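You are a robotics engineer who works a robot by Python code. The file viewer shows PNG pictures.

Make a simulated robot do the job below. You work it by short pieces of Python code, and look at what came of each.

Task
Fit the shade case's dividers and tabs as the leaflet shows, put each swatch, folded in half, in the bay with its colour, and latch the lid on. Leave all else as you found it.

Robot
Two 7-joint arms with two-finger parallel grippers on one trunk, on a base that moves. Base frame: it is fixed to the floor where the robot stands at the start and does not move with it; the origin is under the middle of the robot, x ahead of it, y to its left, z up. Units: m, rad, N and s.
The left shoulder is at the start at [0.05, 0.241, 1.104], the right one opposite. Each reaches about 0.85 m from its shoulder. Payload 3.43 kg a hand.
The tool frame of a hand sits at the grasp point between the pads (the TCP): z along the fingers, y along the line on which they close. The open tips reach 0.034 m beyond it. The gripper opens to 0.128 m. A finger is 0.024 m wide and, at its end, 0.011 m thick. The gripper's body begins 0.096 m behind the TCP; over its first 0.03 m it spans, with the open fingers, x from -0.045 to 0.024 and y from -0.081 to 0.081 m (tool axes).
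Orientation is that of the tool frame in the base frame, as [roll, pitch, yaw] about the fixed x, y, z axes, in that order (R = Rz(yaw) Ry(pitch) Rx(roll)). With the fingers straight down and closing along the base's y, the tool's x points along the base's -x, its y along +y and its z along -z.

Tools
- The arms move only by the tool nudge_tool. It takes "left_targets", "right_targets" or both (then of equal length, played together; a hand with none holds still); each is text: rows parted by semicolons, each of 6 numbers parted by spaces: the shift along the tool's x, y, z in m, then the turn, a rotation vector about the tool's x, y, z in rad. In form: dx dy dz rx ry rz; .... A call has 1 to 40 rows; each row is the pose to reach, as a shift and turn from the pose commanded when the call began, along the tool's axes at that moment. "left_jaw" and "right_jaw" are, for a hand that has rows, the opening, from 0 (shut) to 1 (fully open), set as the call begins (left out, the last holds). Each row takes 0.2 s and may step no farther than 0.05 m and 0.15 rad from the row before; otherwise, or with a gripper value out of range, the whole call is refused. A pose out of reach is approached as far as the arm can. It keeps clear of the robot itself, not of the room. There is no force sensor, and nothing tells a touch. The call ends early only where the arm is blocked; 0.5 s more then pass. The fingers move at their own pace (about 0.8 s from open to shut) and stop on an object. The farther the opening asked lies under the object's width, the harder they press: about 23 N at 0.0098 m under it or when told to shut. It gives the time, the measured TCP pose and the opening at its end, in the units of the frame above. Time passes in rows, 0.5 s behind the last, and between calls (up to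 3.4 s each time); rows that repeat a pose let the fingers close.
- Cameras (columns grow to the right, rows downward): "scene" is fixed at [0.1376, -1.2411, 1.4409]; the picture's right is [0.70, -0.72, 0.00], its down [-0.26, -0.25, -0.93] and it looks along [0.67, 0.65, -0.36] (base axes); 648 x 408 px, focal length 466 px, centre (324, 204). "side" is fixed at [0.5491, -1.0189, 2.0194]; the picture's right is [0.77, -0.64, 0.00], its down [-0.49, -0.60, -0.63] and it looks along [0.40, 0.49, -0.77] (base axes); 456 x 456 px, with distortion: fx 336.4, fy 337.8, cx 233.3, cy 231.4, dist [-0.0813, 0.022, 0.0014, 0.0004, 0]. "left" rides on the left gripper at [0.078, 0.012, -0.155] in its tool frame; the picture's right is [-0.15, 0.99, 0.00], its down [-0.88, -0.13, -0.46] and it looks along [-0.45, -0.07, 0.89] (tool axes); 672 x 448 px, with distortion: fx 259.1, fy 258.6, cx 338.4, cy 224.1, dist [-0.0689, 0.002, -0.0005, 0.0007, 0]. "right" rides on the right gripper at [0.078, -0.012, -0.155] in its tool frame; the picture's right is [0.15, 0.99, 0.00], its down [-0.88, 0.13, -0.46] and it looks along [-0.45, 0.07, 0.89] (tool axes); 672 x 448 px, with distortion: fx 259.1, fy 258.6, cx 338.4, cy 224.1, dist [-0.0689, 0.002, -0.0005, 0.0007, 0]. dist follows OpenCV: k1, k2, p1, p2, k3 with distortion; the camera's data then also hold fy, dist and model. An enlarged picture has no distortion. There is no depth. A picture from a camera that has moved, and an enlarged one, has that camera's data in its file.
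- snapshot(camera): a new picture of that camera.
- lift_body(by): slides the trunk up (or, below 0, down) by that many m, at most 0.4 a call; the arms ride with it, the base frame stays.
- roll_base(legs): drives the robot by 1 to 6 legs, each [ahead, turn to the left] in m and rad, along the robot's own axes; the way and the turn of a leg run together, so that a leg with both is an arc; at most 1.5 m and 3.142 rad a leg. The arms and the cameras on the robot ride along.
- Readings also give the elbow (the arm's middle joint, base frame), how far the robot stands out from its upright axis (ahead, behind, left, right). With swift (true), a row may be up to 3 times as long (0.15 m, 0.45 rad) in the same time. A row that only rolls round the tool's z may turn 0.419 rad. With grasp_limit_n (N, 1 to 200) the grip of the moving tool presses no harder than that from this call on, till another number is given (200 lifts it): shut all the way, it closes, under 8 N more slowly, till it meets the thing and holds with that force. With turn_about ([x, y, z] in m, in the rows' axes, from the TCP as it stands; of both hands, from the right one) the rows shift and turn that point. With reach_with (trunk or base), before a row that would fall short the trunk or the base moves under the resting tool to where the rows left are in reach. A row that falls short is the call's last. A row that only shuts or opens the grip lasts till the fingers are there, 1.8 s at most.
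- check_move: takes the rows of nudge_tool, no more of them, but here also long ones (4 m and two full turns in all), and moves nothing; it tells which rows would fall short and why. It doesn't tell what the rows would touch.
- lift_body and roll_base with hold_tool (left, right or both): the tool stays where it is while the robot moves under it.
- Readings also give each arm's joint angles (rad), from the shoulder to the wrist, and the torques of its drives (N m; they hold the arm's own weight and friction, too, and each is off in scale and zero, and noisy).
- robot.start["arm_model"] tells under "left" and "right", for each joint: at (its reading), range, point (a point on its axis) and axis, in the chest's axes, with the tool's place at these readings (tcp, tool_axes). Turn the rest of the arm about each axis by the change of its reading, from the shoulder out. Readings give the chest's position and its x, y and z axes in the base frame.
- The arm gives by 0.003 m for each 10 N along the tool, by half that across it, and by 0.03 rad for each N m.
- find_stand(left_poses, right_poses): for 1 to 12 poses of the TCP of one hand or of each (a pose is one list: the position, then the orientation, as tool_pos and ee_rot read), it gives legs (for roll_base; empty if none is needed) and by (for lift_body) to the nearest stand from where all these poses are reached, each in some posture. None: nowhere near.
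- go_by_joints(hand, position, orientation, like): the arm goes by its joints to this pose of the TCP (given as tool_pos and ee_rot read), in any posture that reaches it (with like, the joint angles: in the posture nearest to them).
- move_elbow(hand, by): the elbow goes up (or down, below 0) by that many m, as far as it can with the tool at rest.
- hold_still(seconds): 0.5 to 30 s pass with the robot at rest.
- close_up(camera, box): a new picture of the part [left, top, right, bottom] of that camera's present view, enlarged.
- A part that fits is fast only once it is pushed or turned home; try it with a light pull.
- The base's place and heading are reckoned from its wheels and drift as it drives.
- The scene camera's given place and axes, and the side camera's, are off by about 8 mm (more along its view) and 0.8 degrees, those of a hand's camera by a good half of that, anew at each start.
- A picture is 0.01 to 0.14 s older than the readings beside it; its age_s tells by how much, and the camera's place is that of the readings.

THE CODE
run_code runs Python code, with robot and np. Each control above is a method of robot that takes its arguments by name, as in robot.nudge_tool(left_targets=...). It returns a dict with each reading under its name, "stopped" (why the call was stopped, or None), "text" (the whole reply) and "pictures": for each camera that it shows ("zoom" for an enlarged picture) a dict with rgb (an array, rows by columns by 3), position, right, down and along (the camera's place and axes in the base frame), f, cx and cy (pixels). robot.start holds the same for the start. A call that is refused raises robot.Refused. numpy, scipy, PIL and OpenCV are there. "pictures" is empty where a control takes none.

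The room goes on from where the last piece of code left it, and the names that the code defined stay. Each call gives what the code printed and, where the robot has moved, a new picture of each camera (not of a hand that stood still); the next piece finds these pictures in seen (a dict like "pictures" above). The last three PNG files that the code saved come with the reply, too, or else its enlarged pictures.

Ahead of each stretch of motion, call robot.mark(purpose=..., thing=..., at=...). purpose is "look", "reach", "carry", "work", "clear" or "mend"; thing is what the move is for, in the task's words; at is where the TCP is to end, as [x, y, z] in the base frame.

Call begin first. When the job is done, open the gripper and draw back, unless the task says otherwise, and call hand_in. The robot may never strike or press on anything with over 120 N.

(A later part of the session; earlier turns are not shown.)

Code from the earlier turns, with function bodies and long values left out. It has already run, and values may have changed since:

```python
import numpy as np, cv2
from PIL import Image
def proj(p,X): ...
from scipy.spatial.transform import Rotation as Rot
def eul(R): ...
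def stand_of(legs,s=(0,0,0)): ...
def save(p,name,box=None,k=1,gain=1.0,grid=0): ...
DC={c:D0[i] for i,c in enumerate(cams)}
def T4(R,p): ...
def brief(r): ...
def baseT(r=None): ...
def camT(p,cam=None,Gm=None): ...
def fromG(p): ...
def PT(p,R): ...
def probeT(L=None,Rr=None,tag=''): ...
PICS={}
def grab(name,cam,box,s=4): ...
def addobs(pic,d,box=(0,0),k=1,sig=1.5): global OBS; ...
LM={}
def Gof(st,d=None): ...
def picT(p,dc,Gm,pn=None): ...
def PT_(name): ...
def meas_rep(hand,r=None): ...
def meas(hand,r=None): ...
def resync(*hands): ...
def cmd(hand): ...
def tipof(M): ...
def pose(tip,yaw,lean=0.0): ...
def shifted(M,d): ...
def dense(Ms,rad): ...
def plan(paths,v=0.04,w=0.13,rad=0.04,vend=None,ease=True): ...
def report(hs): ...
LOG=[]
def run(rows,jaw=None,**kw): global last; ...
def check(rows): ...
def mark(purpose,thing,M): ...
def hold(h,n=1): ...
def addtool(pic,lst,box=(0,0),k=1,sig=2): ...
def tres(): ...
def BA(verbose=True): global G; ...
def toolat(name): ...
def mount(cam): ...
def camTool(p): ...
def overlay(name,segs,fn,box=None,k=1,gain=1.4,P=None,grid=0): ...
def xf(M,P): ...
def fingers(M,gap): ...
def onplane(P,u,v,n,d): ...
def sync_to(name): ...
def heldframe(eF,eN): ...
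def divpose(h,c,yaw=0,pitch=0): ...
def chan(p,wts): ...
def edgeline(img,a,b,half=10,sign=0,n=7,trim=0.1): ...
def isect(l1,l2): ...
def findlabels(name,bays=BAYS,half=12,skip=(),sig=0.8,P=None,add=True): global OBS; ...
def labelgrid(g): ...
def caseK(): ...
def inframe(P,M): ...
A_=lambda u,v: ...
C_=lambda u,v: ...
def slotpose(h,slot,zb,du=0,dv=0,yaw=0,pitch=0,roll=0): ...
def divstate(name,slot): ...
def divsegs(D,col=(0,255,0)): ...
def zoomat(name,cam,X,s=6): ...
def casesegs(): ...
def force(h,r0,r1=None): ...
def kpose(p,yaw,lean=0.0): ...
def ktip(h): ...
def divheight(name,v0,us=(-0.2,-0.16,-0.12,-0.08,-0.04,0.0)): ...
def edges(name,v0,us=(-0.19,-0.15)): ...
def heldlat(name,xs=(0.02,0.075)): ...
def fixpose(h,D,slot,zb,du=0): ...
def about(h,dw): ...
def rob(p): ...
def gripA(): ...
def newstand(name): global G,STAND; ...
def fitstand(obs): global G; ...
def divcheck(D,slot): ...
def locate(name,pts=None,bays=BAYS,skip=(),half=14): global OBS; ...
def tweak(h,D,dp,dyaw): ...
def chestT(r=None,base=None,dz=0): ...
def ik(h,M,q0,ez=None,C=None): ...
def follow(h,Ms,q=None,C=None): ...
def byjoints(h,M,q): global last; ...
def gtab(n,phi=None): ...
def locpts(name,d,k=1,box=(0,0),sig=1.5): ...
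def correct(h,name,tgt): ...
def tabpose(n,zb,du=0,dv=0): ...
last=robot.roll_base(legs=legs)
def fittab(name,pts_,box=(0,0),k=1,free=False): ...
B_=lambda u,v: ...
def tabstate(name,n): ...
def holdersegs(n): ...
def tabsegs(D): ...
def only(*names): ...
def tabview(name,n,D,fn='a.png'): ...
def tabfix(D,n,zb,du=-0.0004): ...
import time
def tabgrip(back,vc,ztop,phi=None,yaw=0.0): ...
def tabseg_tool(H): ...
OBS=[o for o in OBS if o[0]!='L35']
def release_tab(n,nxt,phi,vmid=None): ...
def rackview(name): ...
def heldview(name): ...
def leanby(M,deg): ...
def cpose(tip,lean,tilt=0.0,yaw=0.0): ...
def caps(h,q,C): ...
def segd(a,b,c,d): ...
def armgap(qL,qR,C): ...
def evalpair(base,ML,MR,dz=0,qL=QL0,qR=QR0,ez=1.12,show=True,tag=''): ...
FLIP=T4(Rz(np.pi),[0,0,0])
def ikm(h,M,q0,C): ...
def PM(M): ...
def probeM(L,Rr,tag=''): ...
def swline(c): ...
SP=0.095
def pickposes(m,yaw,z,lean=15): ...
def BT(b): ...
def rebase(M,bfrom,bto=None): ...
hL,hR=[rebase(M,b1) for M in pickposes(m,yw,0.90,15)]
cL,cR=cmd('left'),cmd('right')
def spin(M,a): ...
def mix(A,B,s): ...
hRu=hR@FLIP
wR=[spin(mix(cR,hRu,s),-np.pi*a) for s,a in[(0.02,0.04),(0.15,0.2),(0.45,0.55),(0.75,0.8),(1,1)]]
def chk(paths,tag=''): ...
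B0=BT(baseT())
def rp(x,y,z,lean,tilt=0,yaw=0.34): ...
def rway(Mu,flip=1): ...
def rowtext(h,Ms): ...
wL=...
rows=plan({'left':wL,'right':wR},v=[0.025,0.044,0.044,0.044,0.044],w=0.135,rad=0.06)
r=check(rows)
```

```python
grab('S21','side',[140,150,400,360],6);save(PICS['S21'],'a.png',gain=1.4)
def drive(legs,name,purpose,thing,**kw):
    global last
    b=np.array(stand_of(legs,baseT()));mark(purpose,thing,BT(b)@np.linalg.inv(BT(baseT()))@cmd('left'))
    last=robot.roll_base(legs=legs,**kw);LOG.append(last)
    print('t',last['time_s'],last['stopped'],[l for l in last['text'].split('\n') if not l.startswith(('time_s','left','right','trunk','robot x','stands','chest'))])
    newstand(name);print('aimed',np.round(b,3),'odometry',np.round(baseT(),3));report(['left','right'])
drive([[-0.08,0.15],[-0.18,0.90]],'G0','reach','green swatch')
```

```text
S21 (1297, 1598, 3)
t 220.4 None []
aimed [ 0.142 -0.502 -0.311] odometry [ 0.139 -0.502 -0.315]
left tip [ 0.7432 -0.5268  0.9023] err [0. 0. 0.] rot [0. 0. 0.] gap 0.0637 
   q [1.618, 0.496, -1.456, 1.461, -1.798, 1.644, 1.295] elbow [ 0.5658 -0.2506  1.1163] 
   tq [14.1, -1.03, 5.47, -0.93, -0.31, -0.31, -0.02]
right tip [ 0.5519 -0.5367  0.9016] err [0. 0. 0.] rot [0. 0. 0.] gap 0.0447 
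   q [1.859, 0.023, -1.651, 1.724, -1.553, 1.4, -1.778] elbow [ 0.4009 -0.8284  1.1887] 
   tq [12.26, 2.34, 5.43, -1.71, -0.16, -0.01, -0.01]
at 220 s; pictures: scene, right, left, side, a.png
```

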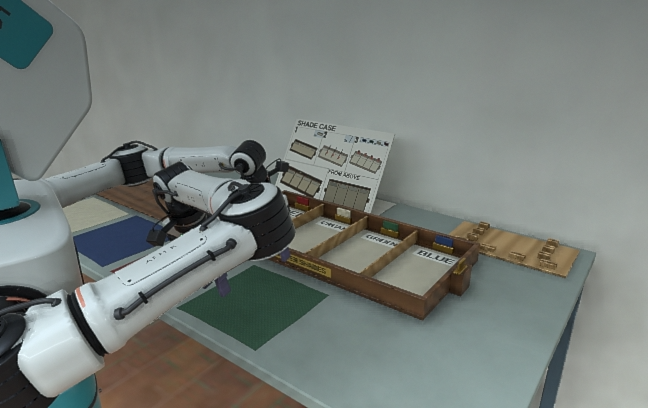

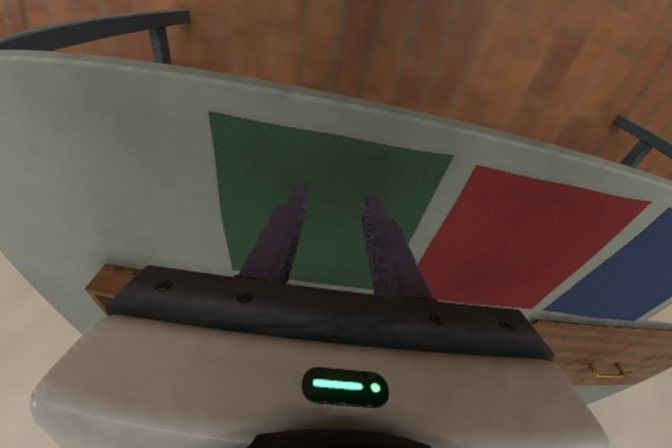

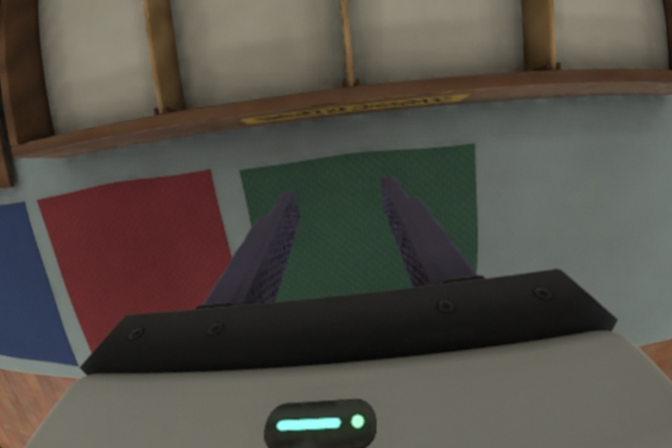

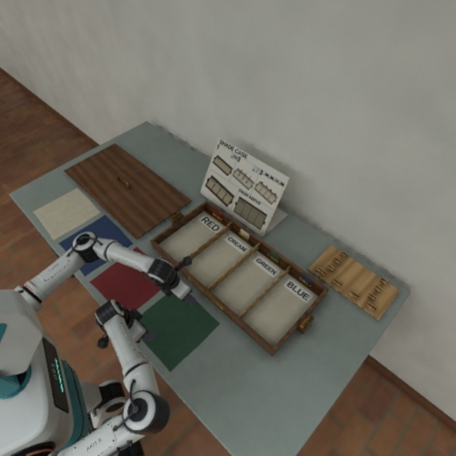

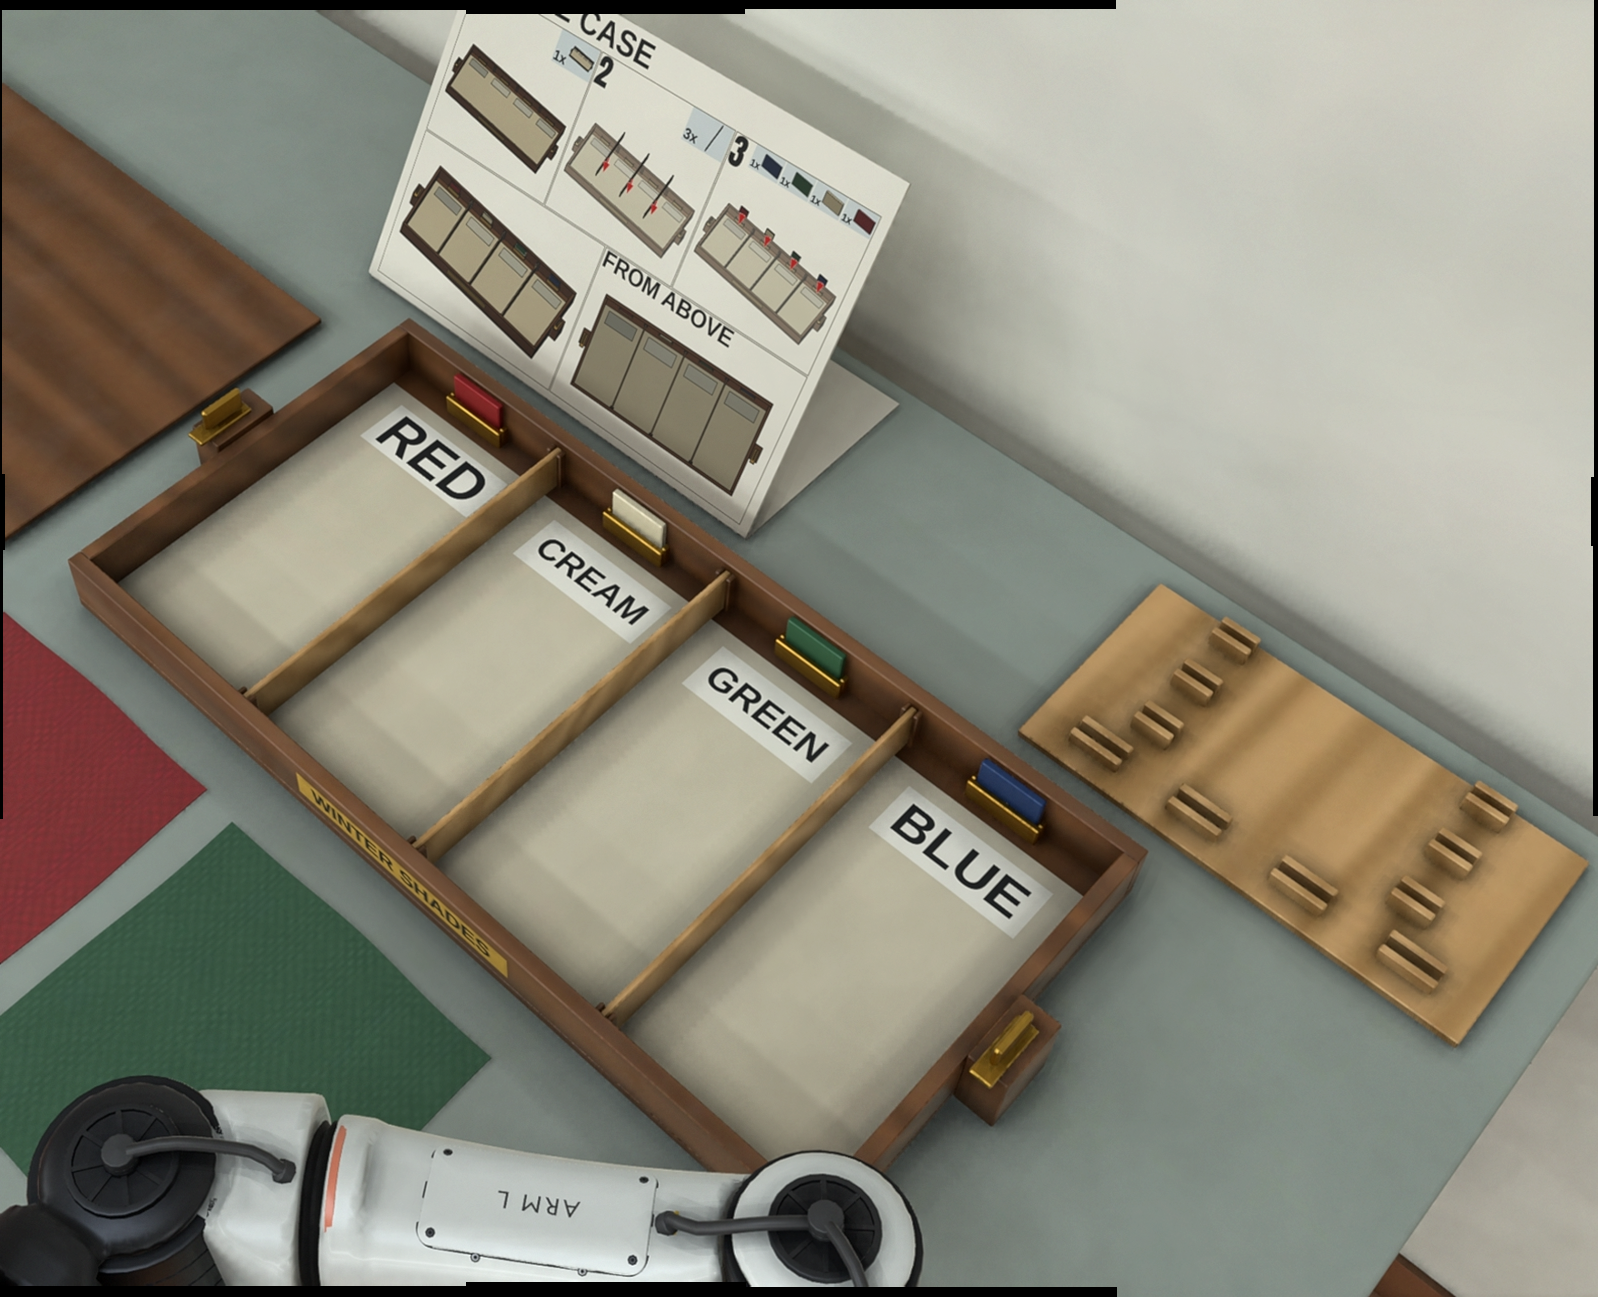

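```python
grab('L50','left',[0,60,672,300],5);grab('R50','right',[150,70,672,300],5)
def swsegs(cs,col=(255,255,0)): return [([LM[c+k] for k in('FL','FR','BR','BL','FL')],col) for c in cs]
overlay('L50',[([LM[c+k]],(255,255,0)) for c in 'grb' for k in('FL','FR','BR','BL')],'a.png',k=0.45,gain=1.6)
overlay('R50',[([LM[c+k]],(255,255,0)) for c in 'grb' for k in('FL','FR','BR','BL')],'b.png',k=0.55,gain=1.6)
```

```text
L50 (1588, 4225, 3)
R50 (1475, 3071, 3)
at 220 s; pictures: a.png, b.png
```

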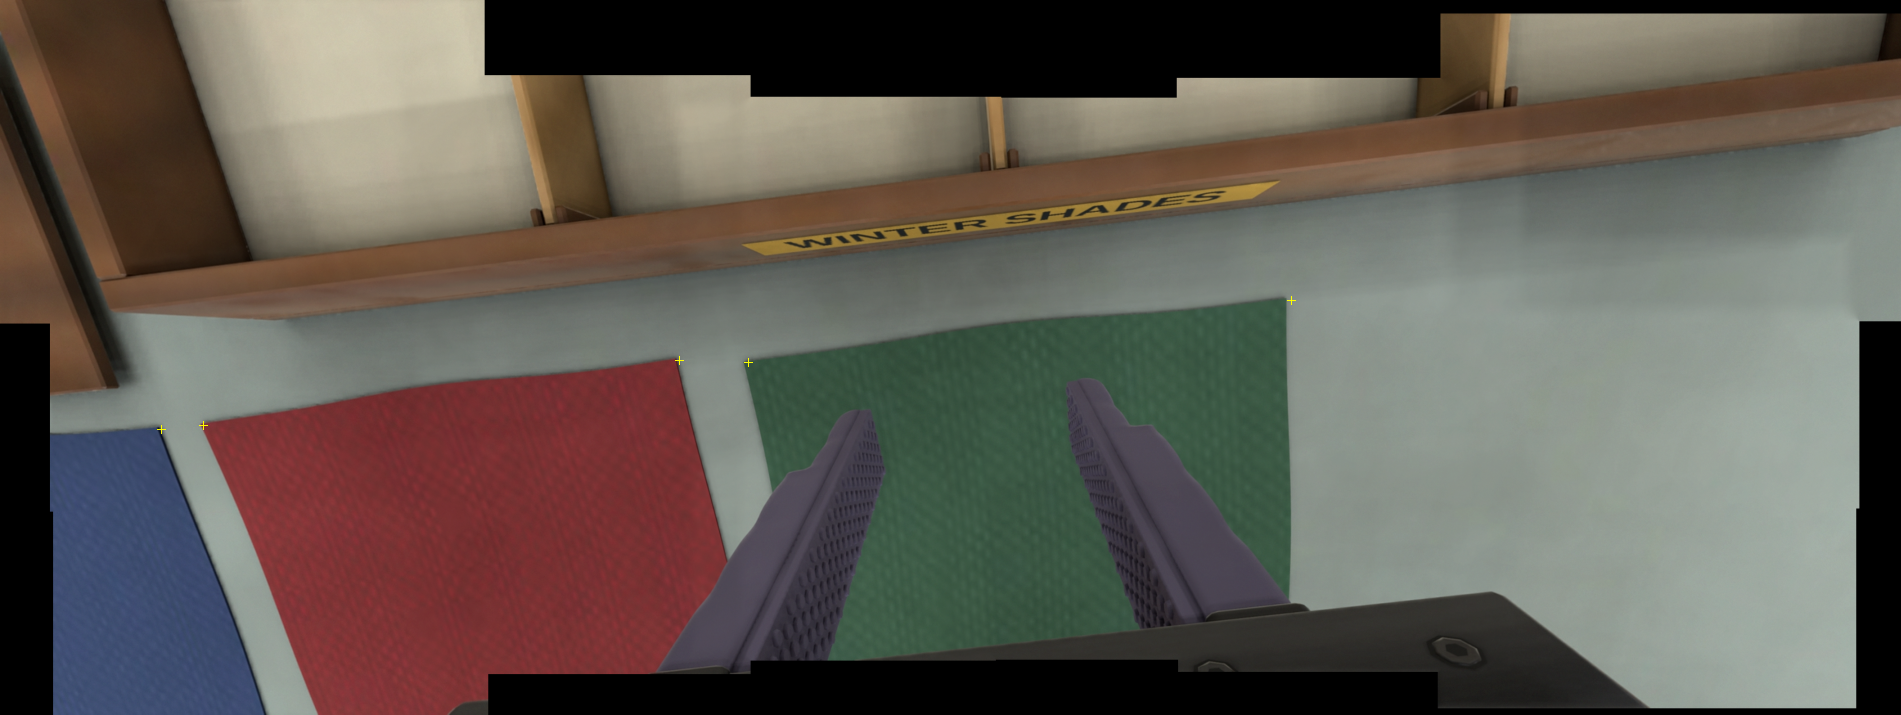

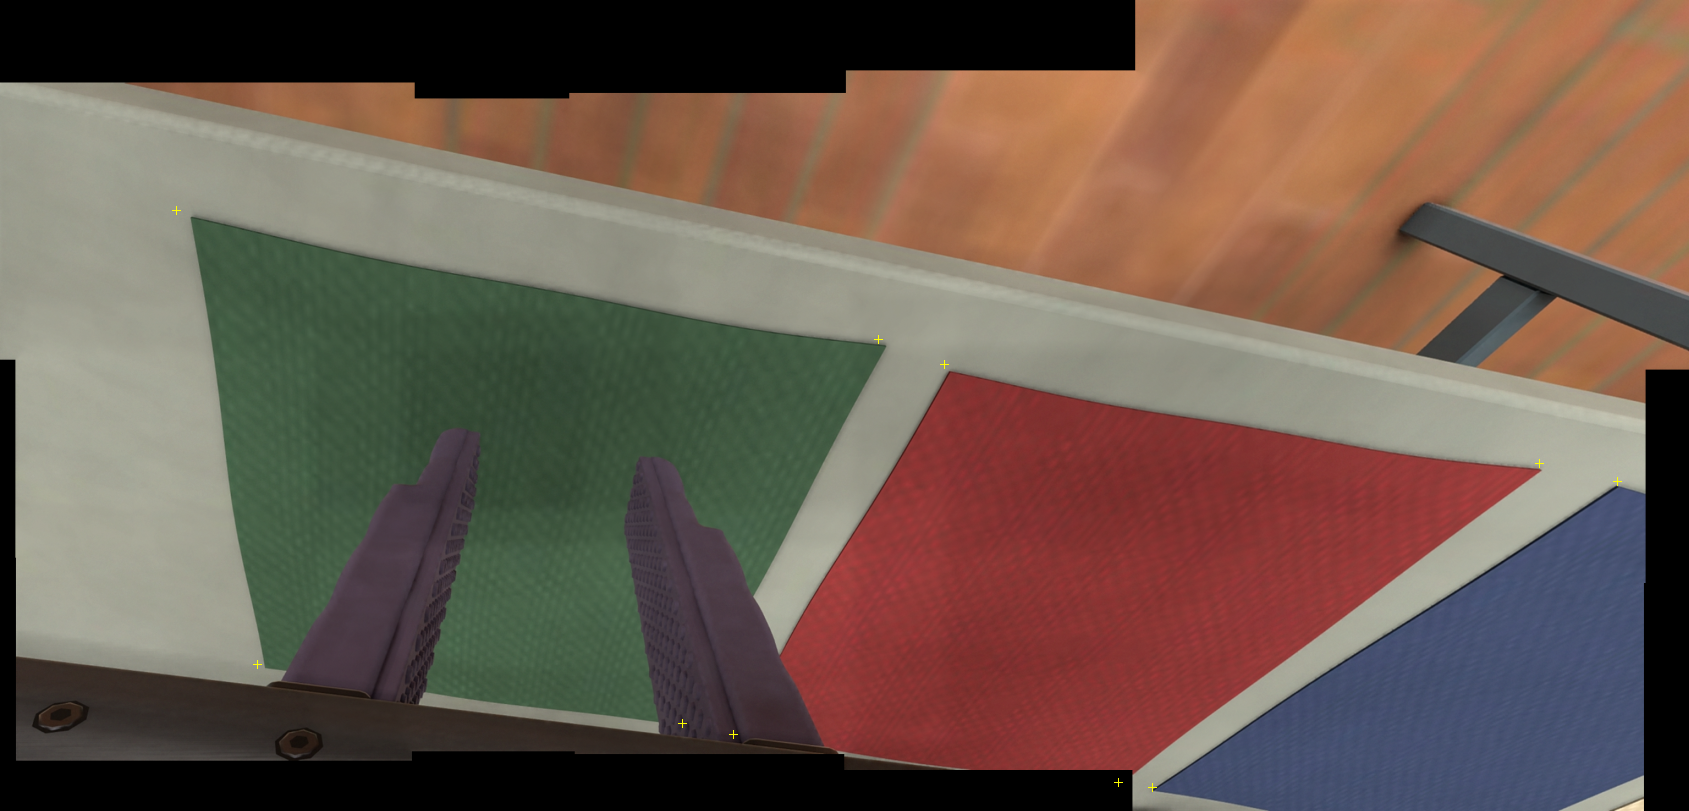

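```python
oL={'gBL':(744,361),'gBR':(1286,297),'rBR':(677,360),'rBL':(202,425),'bBR':(160,429)}
oR={'gFR':(191,217),'gFL':(886,346),'rFR':(950,371),'rFL':(1542,470),'bFR':(1617,487),'gBR':(265,668),'bBR':(1152,790)}
addobs('L50',oL,k=0.45,sig=1.0);addobs('R50',oR,k=0.55,sig=1.0)
print({k:np.round(1000*v,1) for k,v in DC.items()})
from collections import Counter
print(Counter(PICS[o[0]]['cam'] for o in OBS))
```

```text
{'scene': array([ -0.2,  -4.5,  16.9, -13.8,   7.4,   2.3]), 'side': array([  1.2,  -2.8, -11.5,   0. ,  -3.7,  -3.8]), 'right': array([ 1.7,  1.7, -7.2,  5.1,  0.4, -6.5]), 'left': array([-0.9,  2.7,  6.2, -0.2, -1.7, -5. ])}
Counter({'left': 302, 'right': 118, 'side': 88, 'scene': 85})
at 220 s; pictures: none, as the robot has not moved
```

```python
t0=time.time();BA();K,PITCH=caseK();print(time.time()-t0,np.round(K[:3,3],4),PITCH,baseT())
for c in 'g': print(c,[np.round(LM[c+k],4) for k in('FL','FR','BR','BL')])
print([ (n,np.round(LM[n][2],4)) for n in LM if n[0]=='t'])
def ortho(name,z,u0,u1,v0,v1,res=0.0004,gain=1.6):
    P=PT_(name);us=np.arange(u1,u0,-res);vs=np.arange(v1,v0,-res);U,V=np.meshgrid(us,vs,indexing='ij')
    uv=proj(P,np.c_[U.ravel(),V.ravel(),np.full(U.size,z)]).reshape(*U.shape,2).astype(np.float32)
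    return np.clip(cv2.remap(PICS[name]['rgb'],uv[...,0],uv[...,1],cv2.INTER_LINEAR).astype(np.float32)*gain,0,255).astype(np.uint8)
a_=ortho('L50',0.8215,0.50,0.80,-0.70,-0.39);b_=ortho('R50',0.8215,0.50,0.80,-0.70,-0.39)
Image.fromarray(np.hstack([a_,b_])).save('a.png')
```

```text
rms 0.37628238061592106 bad []
scene [-0.0009 -0.005   0.0165 -0.0141  0.0078  0.0024]
side [ 0.0007 -0.0036 -0.0118 -0.0006 -0.0035 -0.0036]
right [ 0.0016  0.0018 -0.0076  0.0053  0.0004 -0.0063]
left [-0.0009  0.0028  0.0059  0.0002 -0.0019 -0.0045]
F1 [ 0.0138 -0.006  -0.     -0.0003 -0.     -0.0258]
F2 [ 0.0055 -0.002   0.0001 -0.0001 -0.0001 -0.0325]
F3 [ 0.0068 -0.0024  0.0001  0.      0.     -0.0337]
G0 [ 0.0129  0.0001  0.0002  0.0001 -0.0001 -0.0335]
R1 [-0.0131  0.0009 -0.     -0.0001  0.0001 -0.0132]
R2 [-0.0131 -0.      0.0001  0.     -0.0001 -0.0092]
pn L38 [-0.1066 -0.0552 -1.1079  0.8277 -0.0481  0.4564]
pn L39 [-0.1622 -0.3966  0.6755  0.2614  0.4129 -0.7402]
pn L42 [ 0.4294  0.2234 -0.0201 -0.0293 -0.1777  1.5694]
pn L43 [-0.275   0.0951  0.111  -0.2676  0.0898 -1.0634]
pn L50 [ 0.3272  0.6285 -0.0002  1.2321 -0.3093 -1.2785]
pn R50 [-0.3257 -0.6285  0.1674 -0.5404  0.159   0.2538]
26.979578256607056 [ 1.0887 -0.5437  0.8332] 0.17008966857543673 [ 0.1373 -0.506  -0.314 ]
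g [array([ 0.5229, -0.4227,  0.8221]), array([ 0.5267, -0.6726,  0.8221]), array([ 0.7766, -0.6698,  0.8224]), array([ 0.773 , -0.4207,  0.822 ])]
[('tBL', np.float64(0.8196)), ('tBR', np.float64(0.8195))]
at 220 s; pictures: a.png
```

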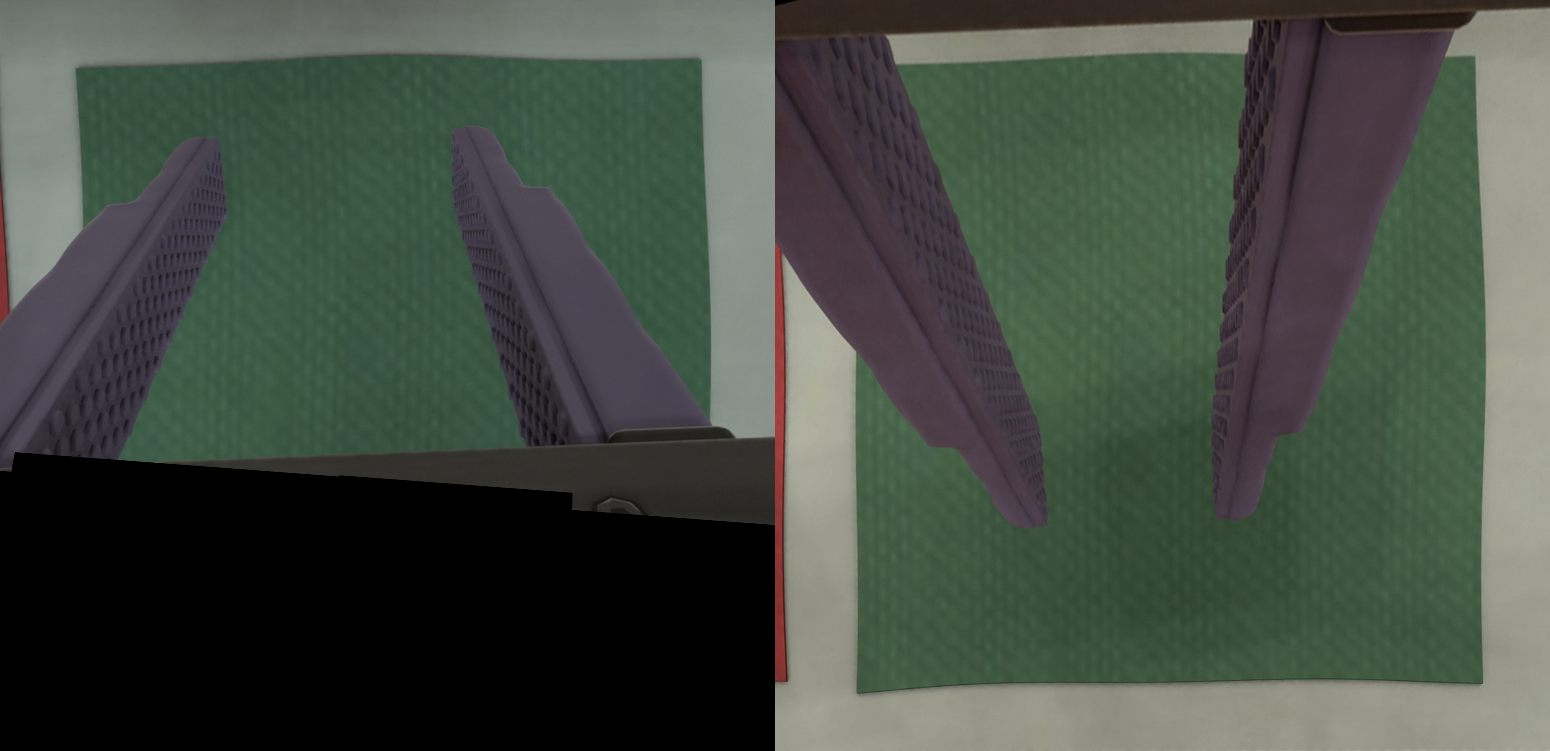

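```python
m,d,yw=swline('g');print(m,yw)
pL,pR=pickposes(m,yw,0.8225,15)
mark('reach','green swatch',pL)
run(plan({'left':[shifted(pL,[0,0,0.035]),shifted(pL,[0,0,0.012])],'right':[shifted(pR,[0,0,0.035]),shifted(pR,[0,0,0.012])]},v=[0.025,0.014],rad=0.015),jaw=0.045)
r1=last
run({'left':[shifted(pL,[0,0,z]) for z in(0.007,0.003,0)],'right':[shifted(pR,[0,0,z]) for z in(0.007,0.003,0)]})
print(force('left',r1),force('right',r1))
grab('L51','left',[220,110,460,290],4);grab('R51','right',[220,110,460,290],4)
def two(a,b,fn='a.png',k=0.8,gain=1.7):
    A=overlay(a,[],None,k=k,gain=gain);B=overlay(b,[],None,k=k,gain=gain);h=max(A.shape[0],B.shape[0])
    Image.fromarray(np.hstack([np.pad(x,((0,h-x.shape[0]),(0,4),(0,0))) for x in(A,B)])).save(fn)
two('L51','R51')
```

```text
[ 0.6498 -0.5465  0.8221] 0.00940130292785092
rows 6 t 221.9 stopped None ["left joints allow a turn about the tool's z of: [4.189, -1.745]", "right joints allow a turn about the tool's z of: [5.061, -1.222]"]
left tip [ 0.7418 -0.5458  0.8336] err [-2.9725 -0.3308 -0.9289] rot [2.5509 1.7452 5.2961] gap 0.0449 
   q [1.51, 0.456, -1.51, 1.424, -1.881, 1.527, 1.293] elbow [ 0.5676 -0.2671  1.0897] 
   tq [13.86, -0.39, 5.5, -0.31, -0.29, -0.4, -0.01]
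right tip [ 0.5524 -0.5468  0.8328] err [-2.3128  0.5463 -1.6447] rot [-1.4921  1.6982  3.809 ] gap 0.0447 
   q [1.754, 0.021, -1.766, 1.74, -1.682, 1.309, -1.716] elbow [ 0.4062 -0.8309  1.1577] 
   tq [12.65, 0.84, 5.53, -0.85, -0.27, -0.02, 0.06]
rows 3 t 222.8 stopped None ["left joints allow a turn about the tool's z of: [4.189, -1.745]", "right joints allow a turn about the tool's z of: [5.061, -1.222]"]
left tip [ 0.7446 -0.5455  0.8241] err [-0.2818  0.0751  1.5714] rot [-1.4292 -4.2986  0.2115] gap 0.0449 
   q [1.494, 0.459, -1.517, 1.426, -1.894, 1.508, 1.29] elbow [ 0.5676 -0.2654  1.0855] 
   tq [10.9, -0.89, 4.06, -0.38, -0.03, -0.59, -0.07]
right tip [ 0.5524 -0.5459  0.8256] err [-2.4753  1.4813  3.0554] rot [-2.4238 -1.3101  1.5471] gap 0.0448 
   q [1.738, 0.016, -1.782, 1.738, -1.703, 1.297, -1.707] elbow [ 0.41   -0.8305  1.1542] 
   tq [10.42, 0.68, 3.57, -0.7, 0.1, -0.3, 0.05]
[ 0.7 -1.1 -5.8] [ 0.7  0.9 -6.8]
L51 (740, 992, 3)
R51 (740, 992, 3)
at 223 s; pictures: scene, right, left, side, a.png
```

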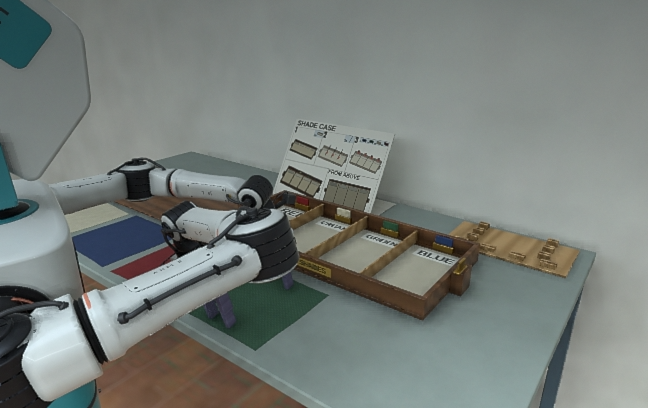

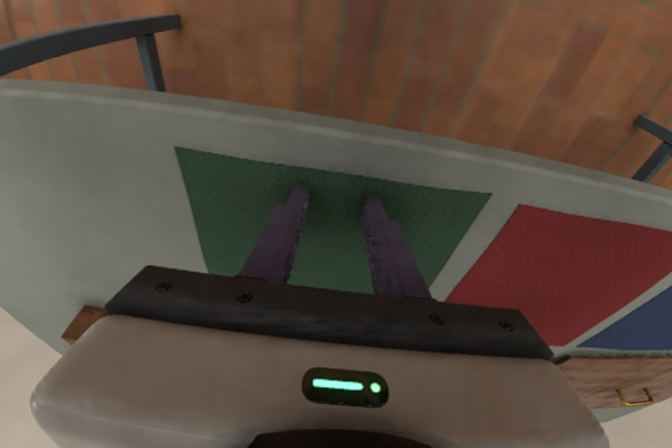

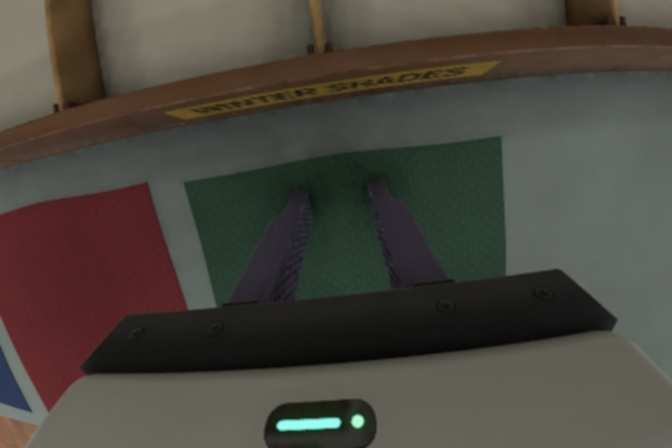

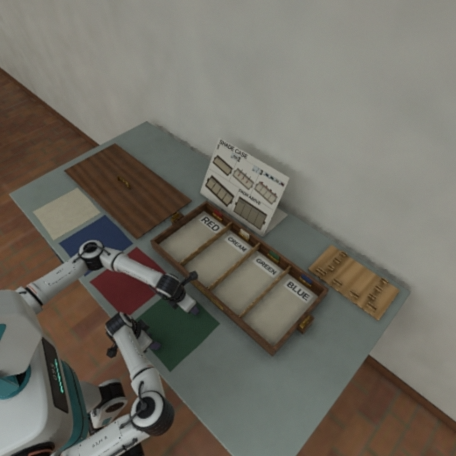

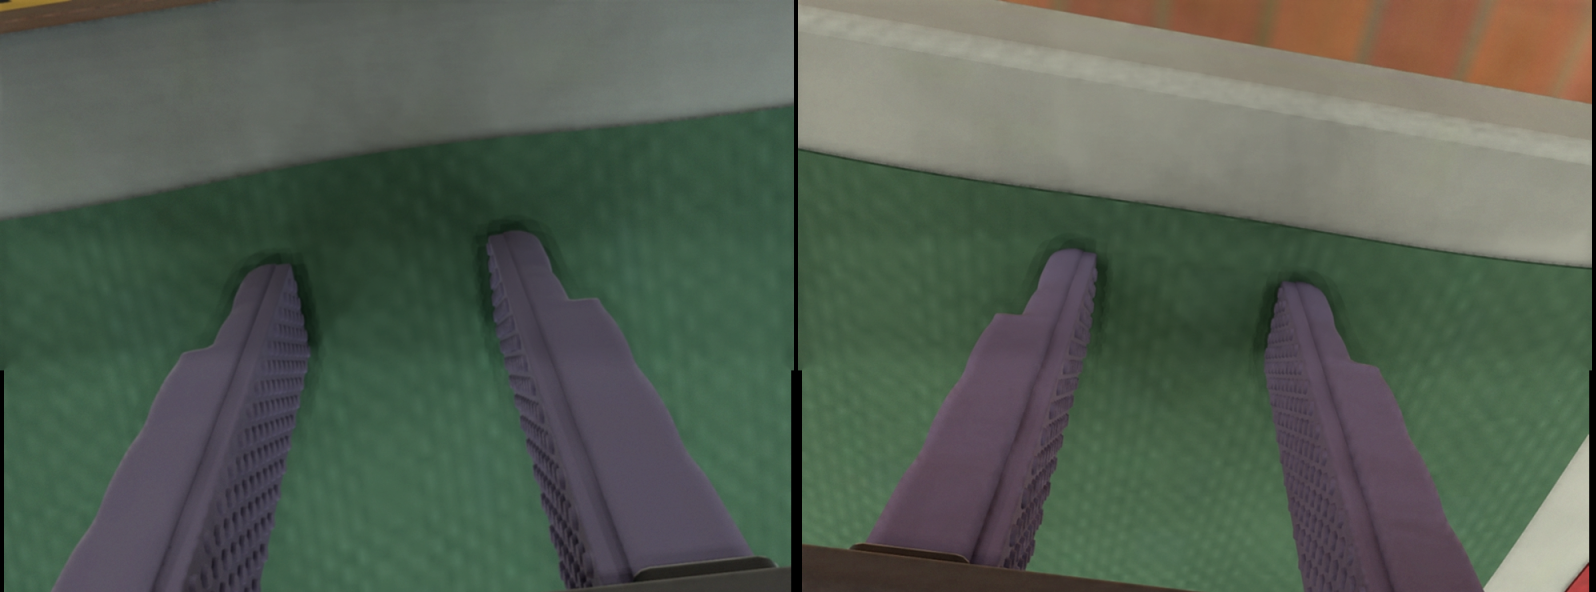

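```python
mark('work','green swatch',pL)
run(hold(['left','right']),jaw=0.0)
print(force('left',r1),force('right',r1))
grab('L52','left',[150,90,530,300],3);grab('R52','right',[150,90,530,300],3);two('L52','R52',k=0.7)
grab('C52','scene',[160,250,350,360],6);save(PICS['C52'],'b.png',gain=1.5)
```

```text
rows 1 t 228.0 stopped None ["left joints allow a turn about the tool's z of: [4.189, -1.745]", "right joints allow a turn about the tool's z of: [5.061, -1.222]"]
left tip [ 0.7447 -0.5458  0.8241] err [-0.1582 -0.449   1.5714] rot [ 4.5234 -2.2407  1.8208] gap 0.003 
   q [1.496, 0.456, -1.517, 1.421, -1.894, 1.51, 1.29] elbow [ 0.5666 -0.2681  1.0855] 
   tq [11.46, -0.98, 4.23, -0.57, 0.05, -0.31, -0.02]
right tip [ 0.5524 -0.5464  0.8242] err [-2.3664  0.8584  1.6554] rot [ 0.642  -0.2774  4.3733] gap 0.0022 
   q [1.738, 0.017, -1.782, 1.737, -1.702, 1.295, -1.712] elbow [ 0.4089 -0.833   1.1517] 
   tq [10.99, 0.03, 3.28, -1.0, 0.11, -0.17, -0.02]
[-0.3 -0.3 -4.3] [ 0.6  0.6 -6.3]
L52 (668, 1217, 3)
R52 (668, 1217, 3)
C52 (660, 1140, 3)
at 228 s; pictures: scene, right, left, side, a.png, b.png
```

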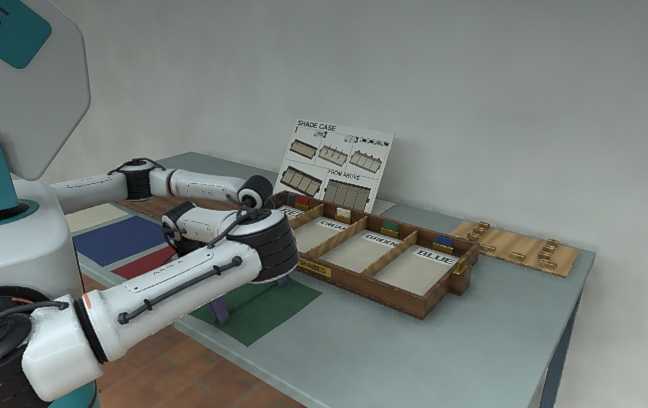

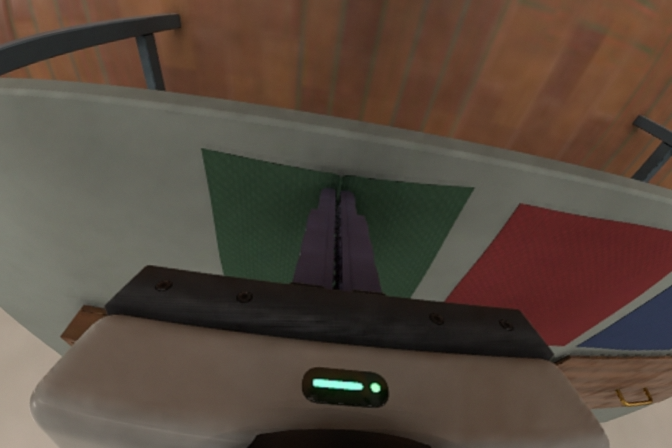

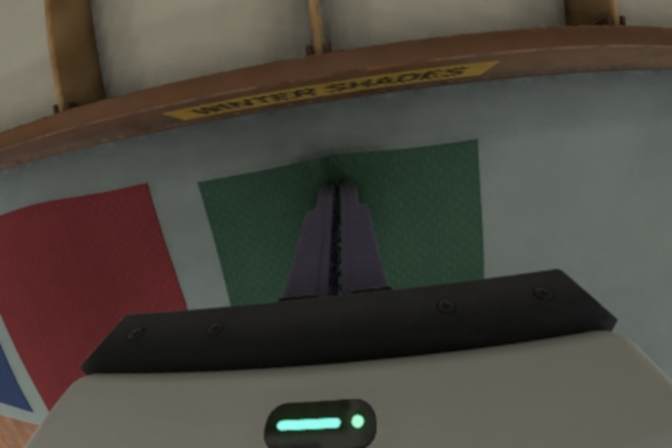

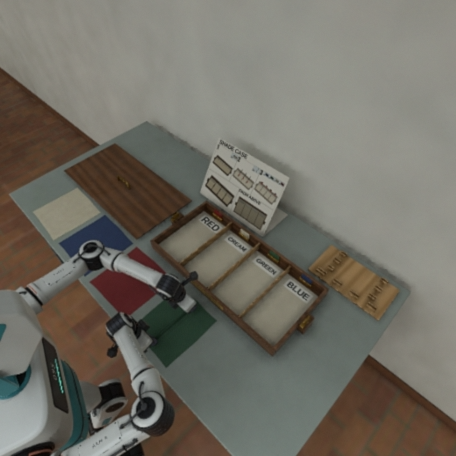

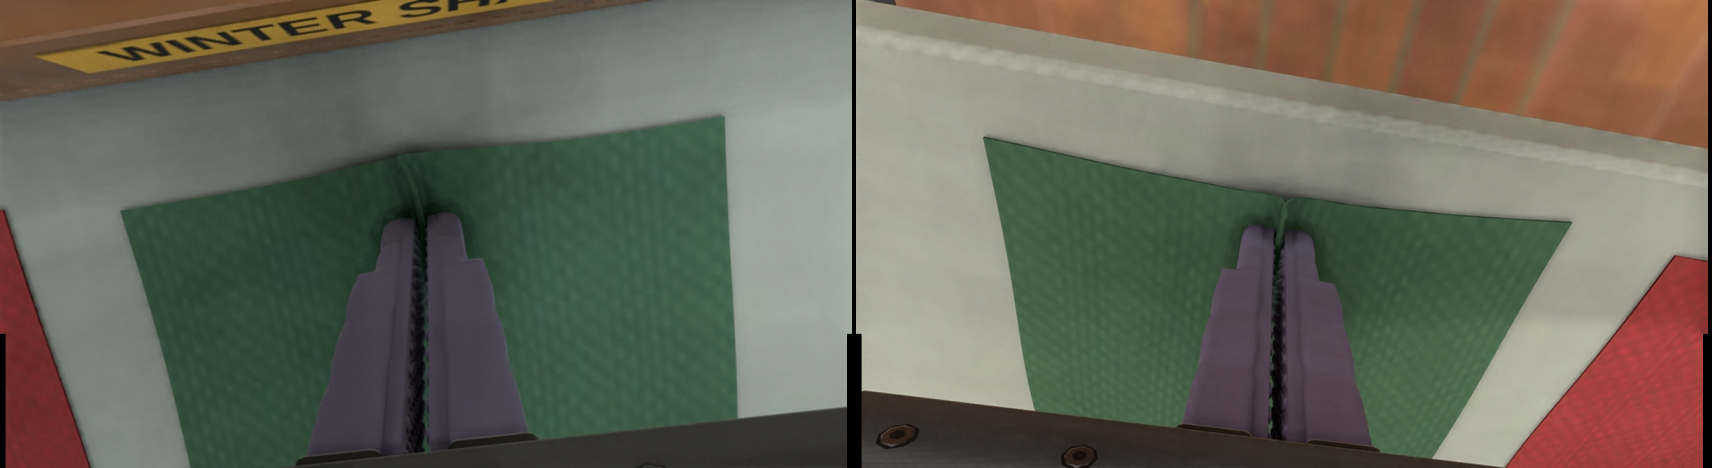

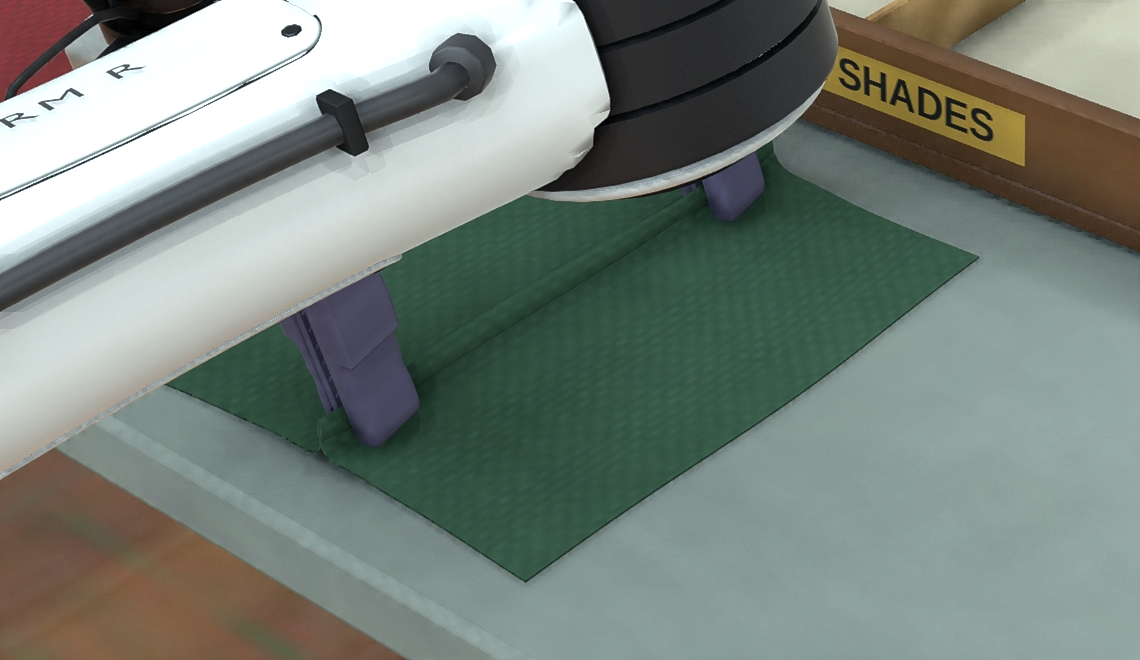

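```python
def pair(c,z,lean=30,tl=0,tr=0,yaw=0.0,sp=None):
    sp=SP if sp is None else sp;d=np.array([np.cos(yaw),np.sin(yaw),0]);m_=np.array([c[0],c[1],z])
    return cpose(m_+sp*d,lean,tl,yaw),cpose(m_-sp*d,lean,tr,yaw)@FLIP
def both(ps): return {'left':[p[0] for p in ps],'right':[p[1] for p in ps]}
ps=[pair(m,0.86,15,0,0,yw),pair(m,0.94,20,0,0,yw),pair(m,0.998,26,0,0,yw)]
rows=plan(both(ps),v=[0.014,0.02,0.02],rad=0.02);r=check(rows)
mark('work','green swatch',ps[-1][0])
run(rows)
grab('L53','left',[100,60,580,320],3);grab('R53','right',[100,60,580,320],3);two('L53','R53',k=0.55)
grab('C53','scene',[140,200,350,340],6);save(PICS['C53'],'b.png',gain=1.5)
```

```text
12 rows: every row is in reach
rows 12 t 231.3 stopped None ["left joints allow a turn about the tool's z of: [4.363, -1.745]", "right joints allow a turn about the tool's z of: [4.712, -1.222]"]
left tip [ 0.7439 -0.5453  0.9961] err [-0.837   0.3095 -1.8467] rot [-1.3715  0.6892 -1.0705] gap 0.002 
   q [1.765, 0.461, -1.412, 1.534, -1.855, 1.73, 1.332] elbow [ 0.5642 -0.2608  1.1601] 
   tq [12.67, -0.56, 5.57, -1.93, -0.51, -0.39, -0.05]
right tip [ 0.5537 -0.5471  0.9956] err [-0.9339  0.1878 -2.3626] rot [0.5428 5.7074 1.4783] gap 0.0021 
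   q [2.023, 0.087, -1.524, 1.815, -1.557, 1.477, -1.703] elbow [ 0.3735 -0.8447  1.2383] 
   tq [12.3, 2.69, 5.22, -3.25, -0.37, 0.04, -0.02]
L53 (864, 1606, 3)
R53 (864, 1606, 3)
C53 (840, 1260, 3)
at 247 s; pictures: scene, right, left, side, a.png, b.png
```

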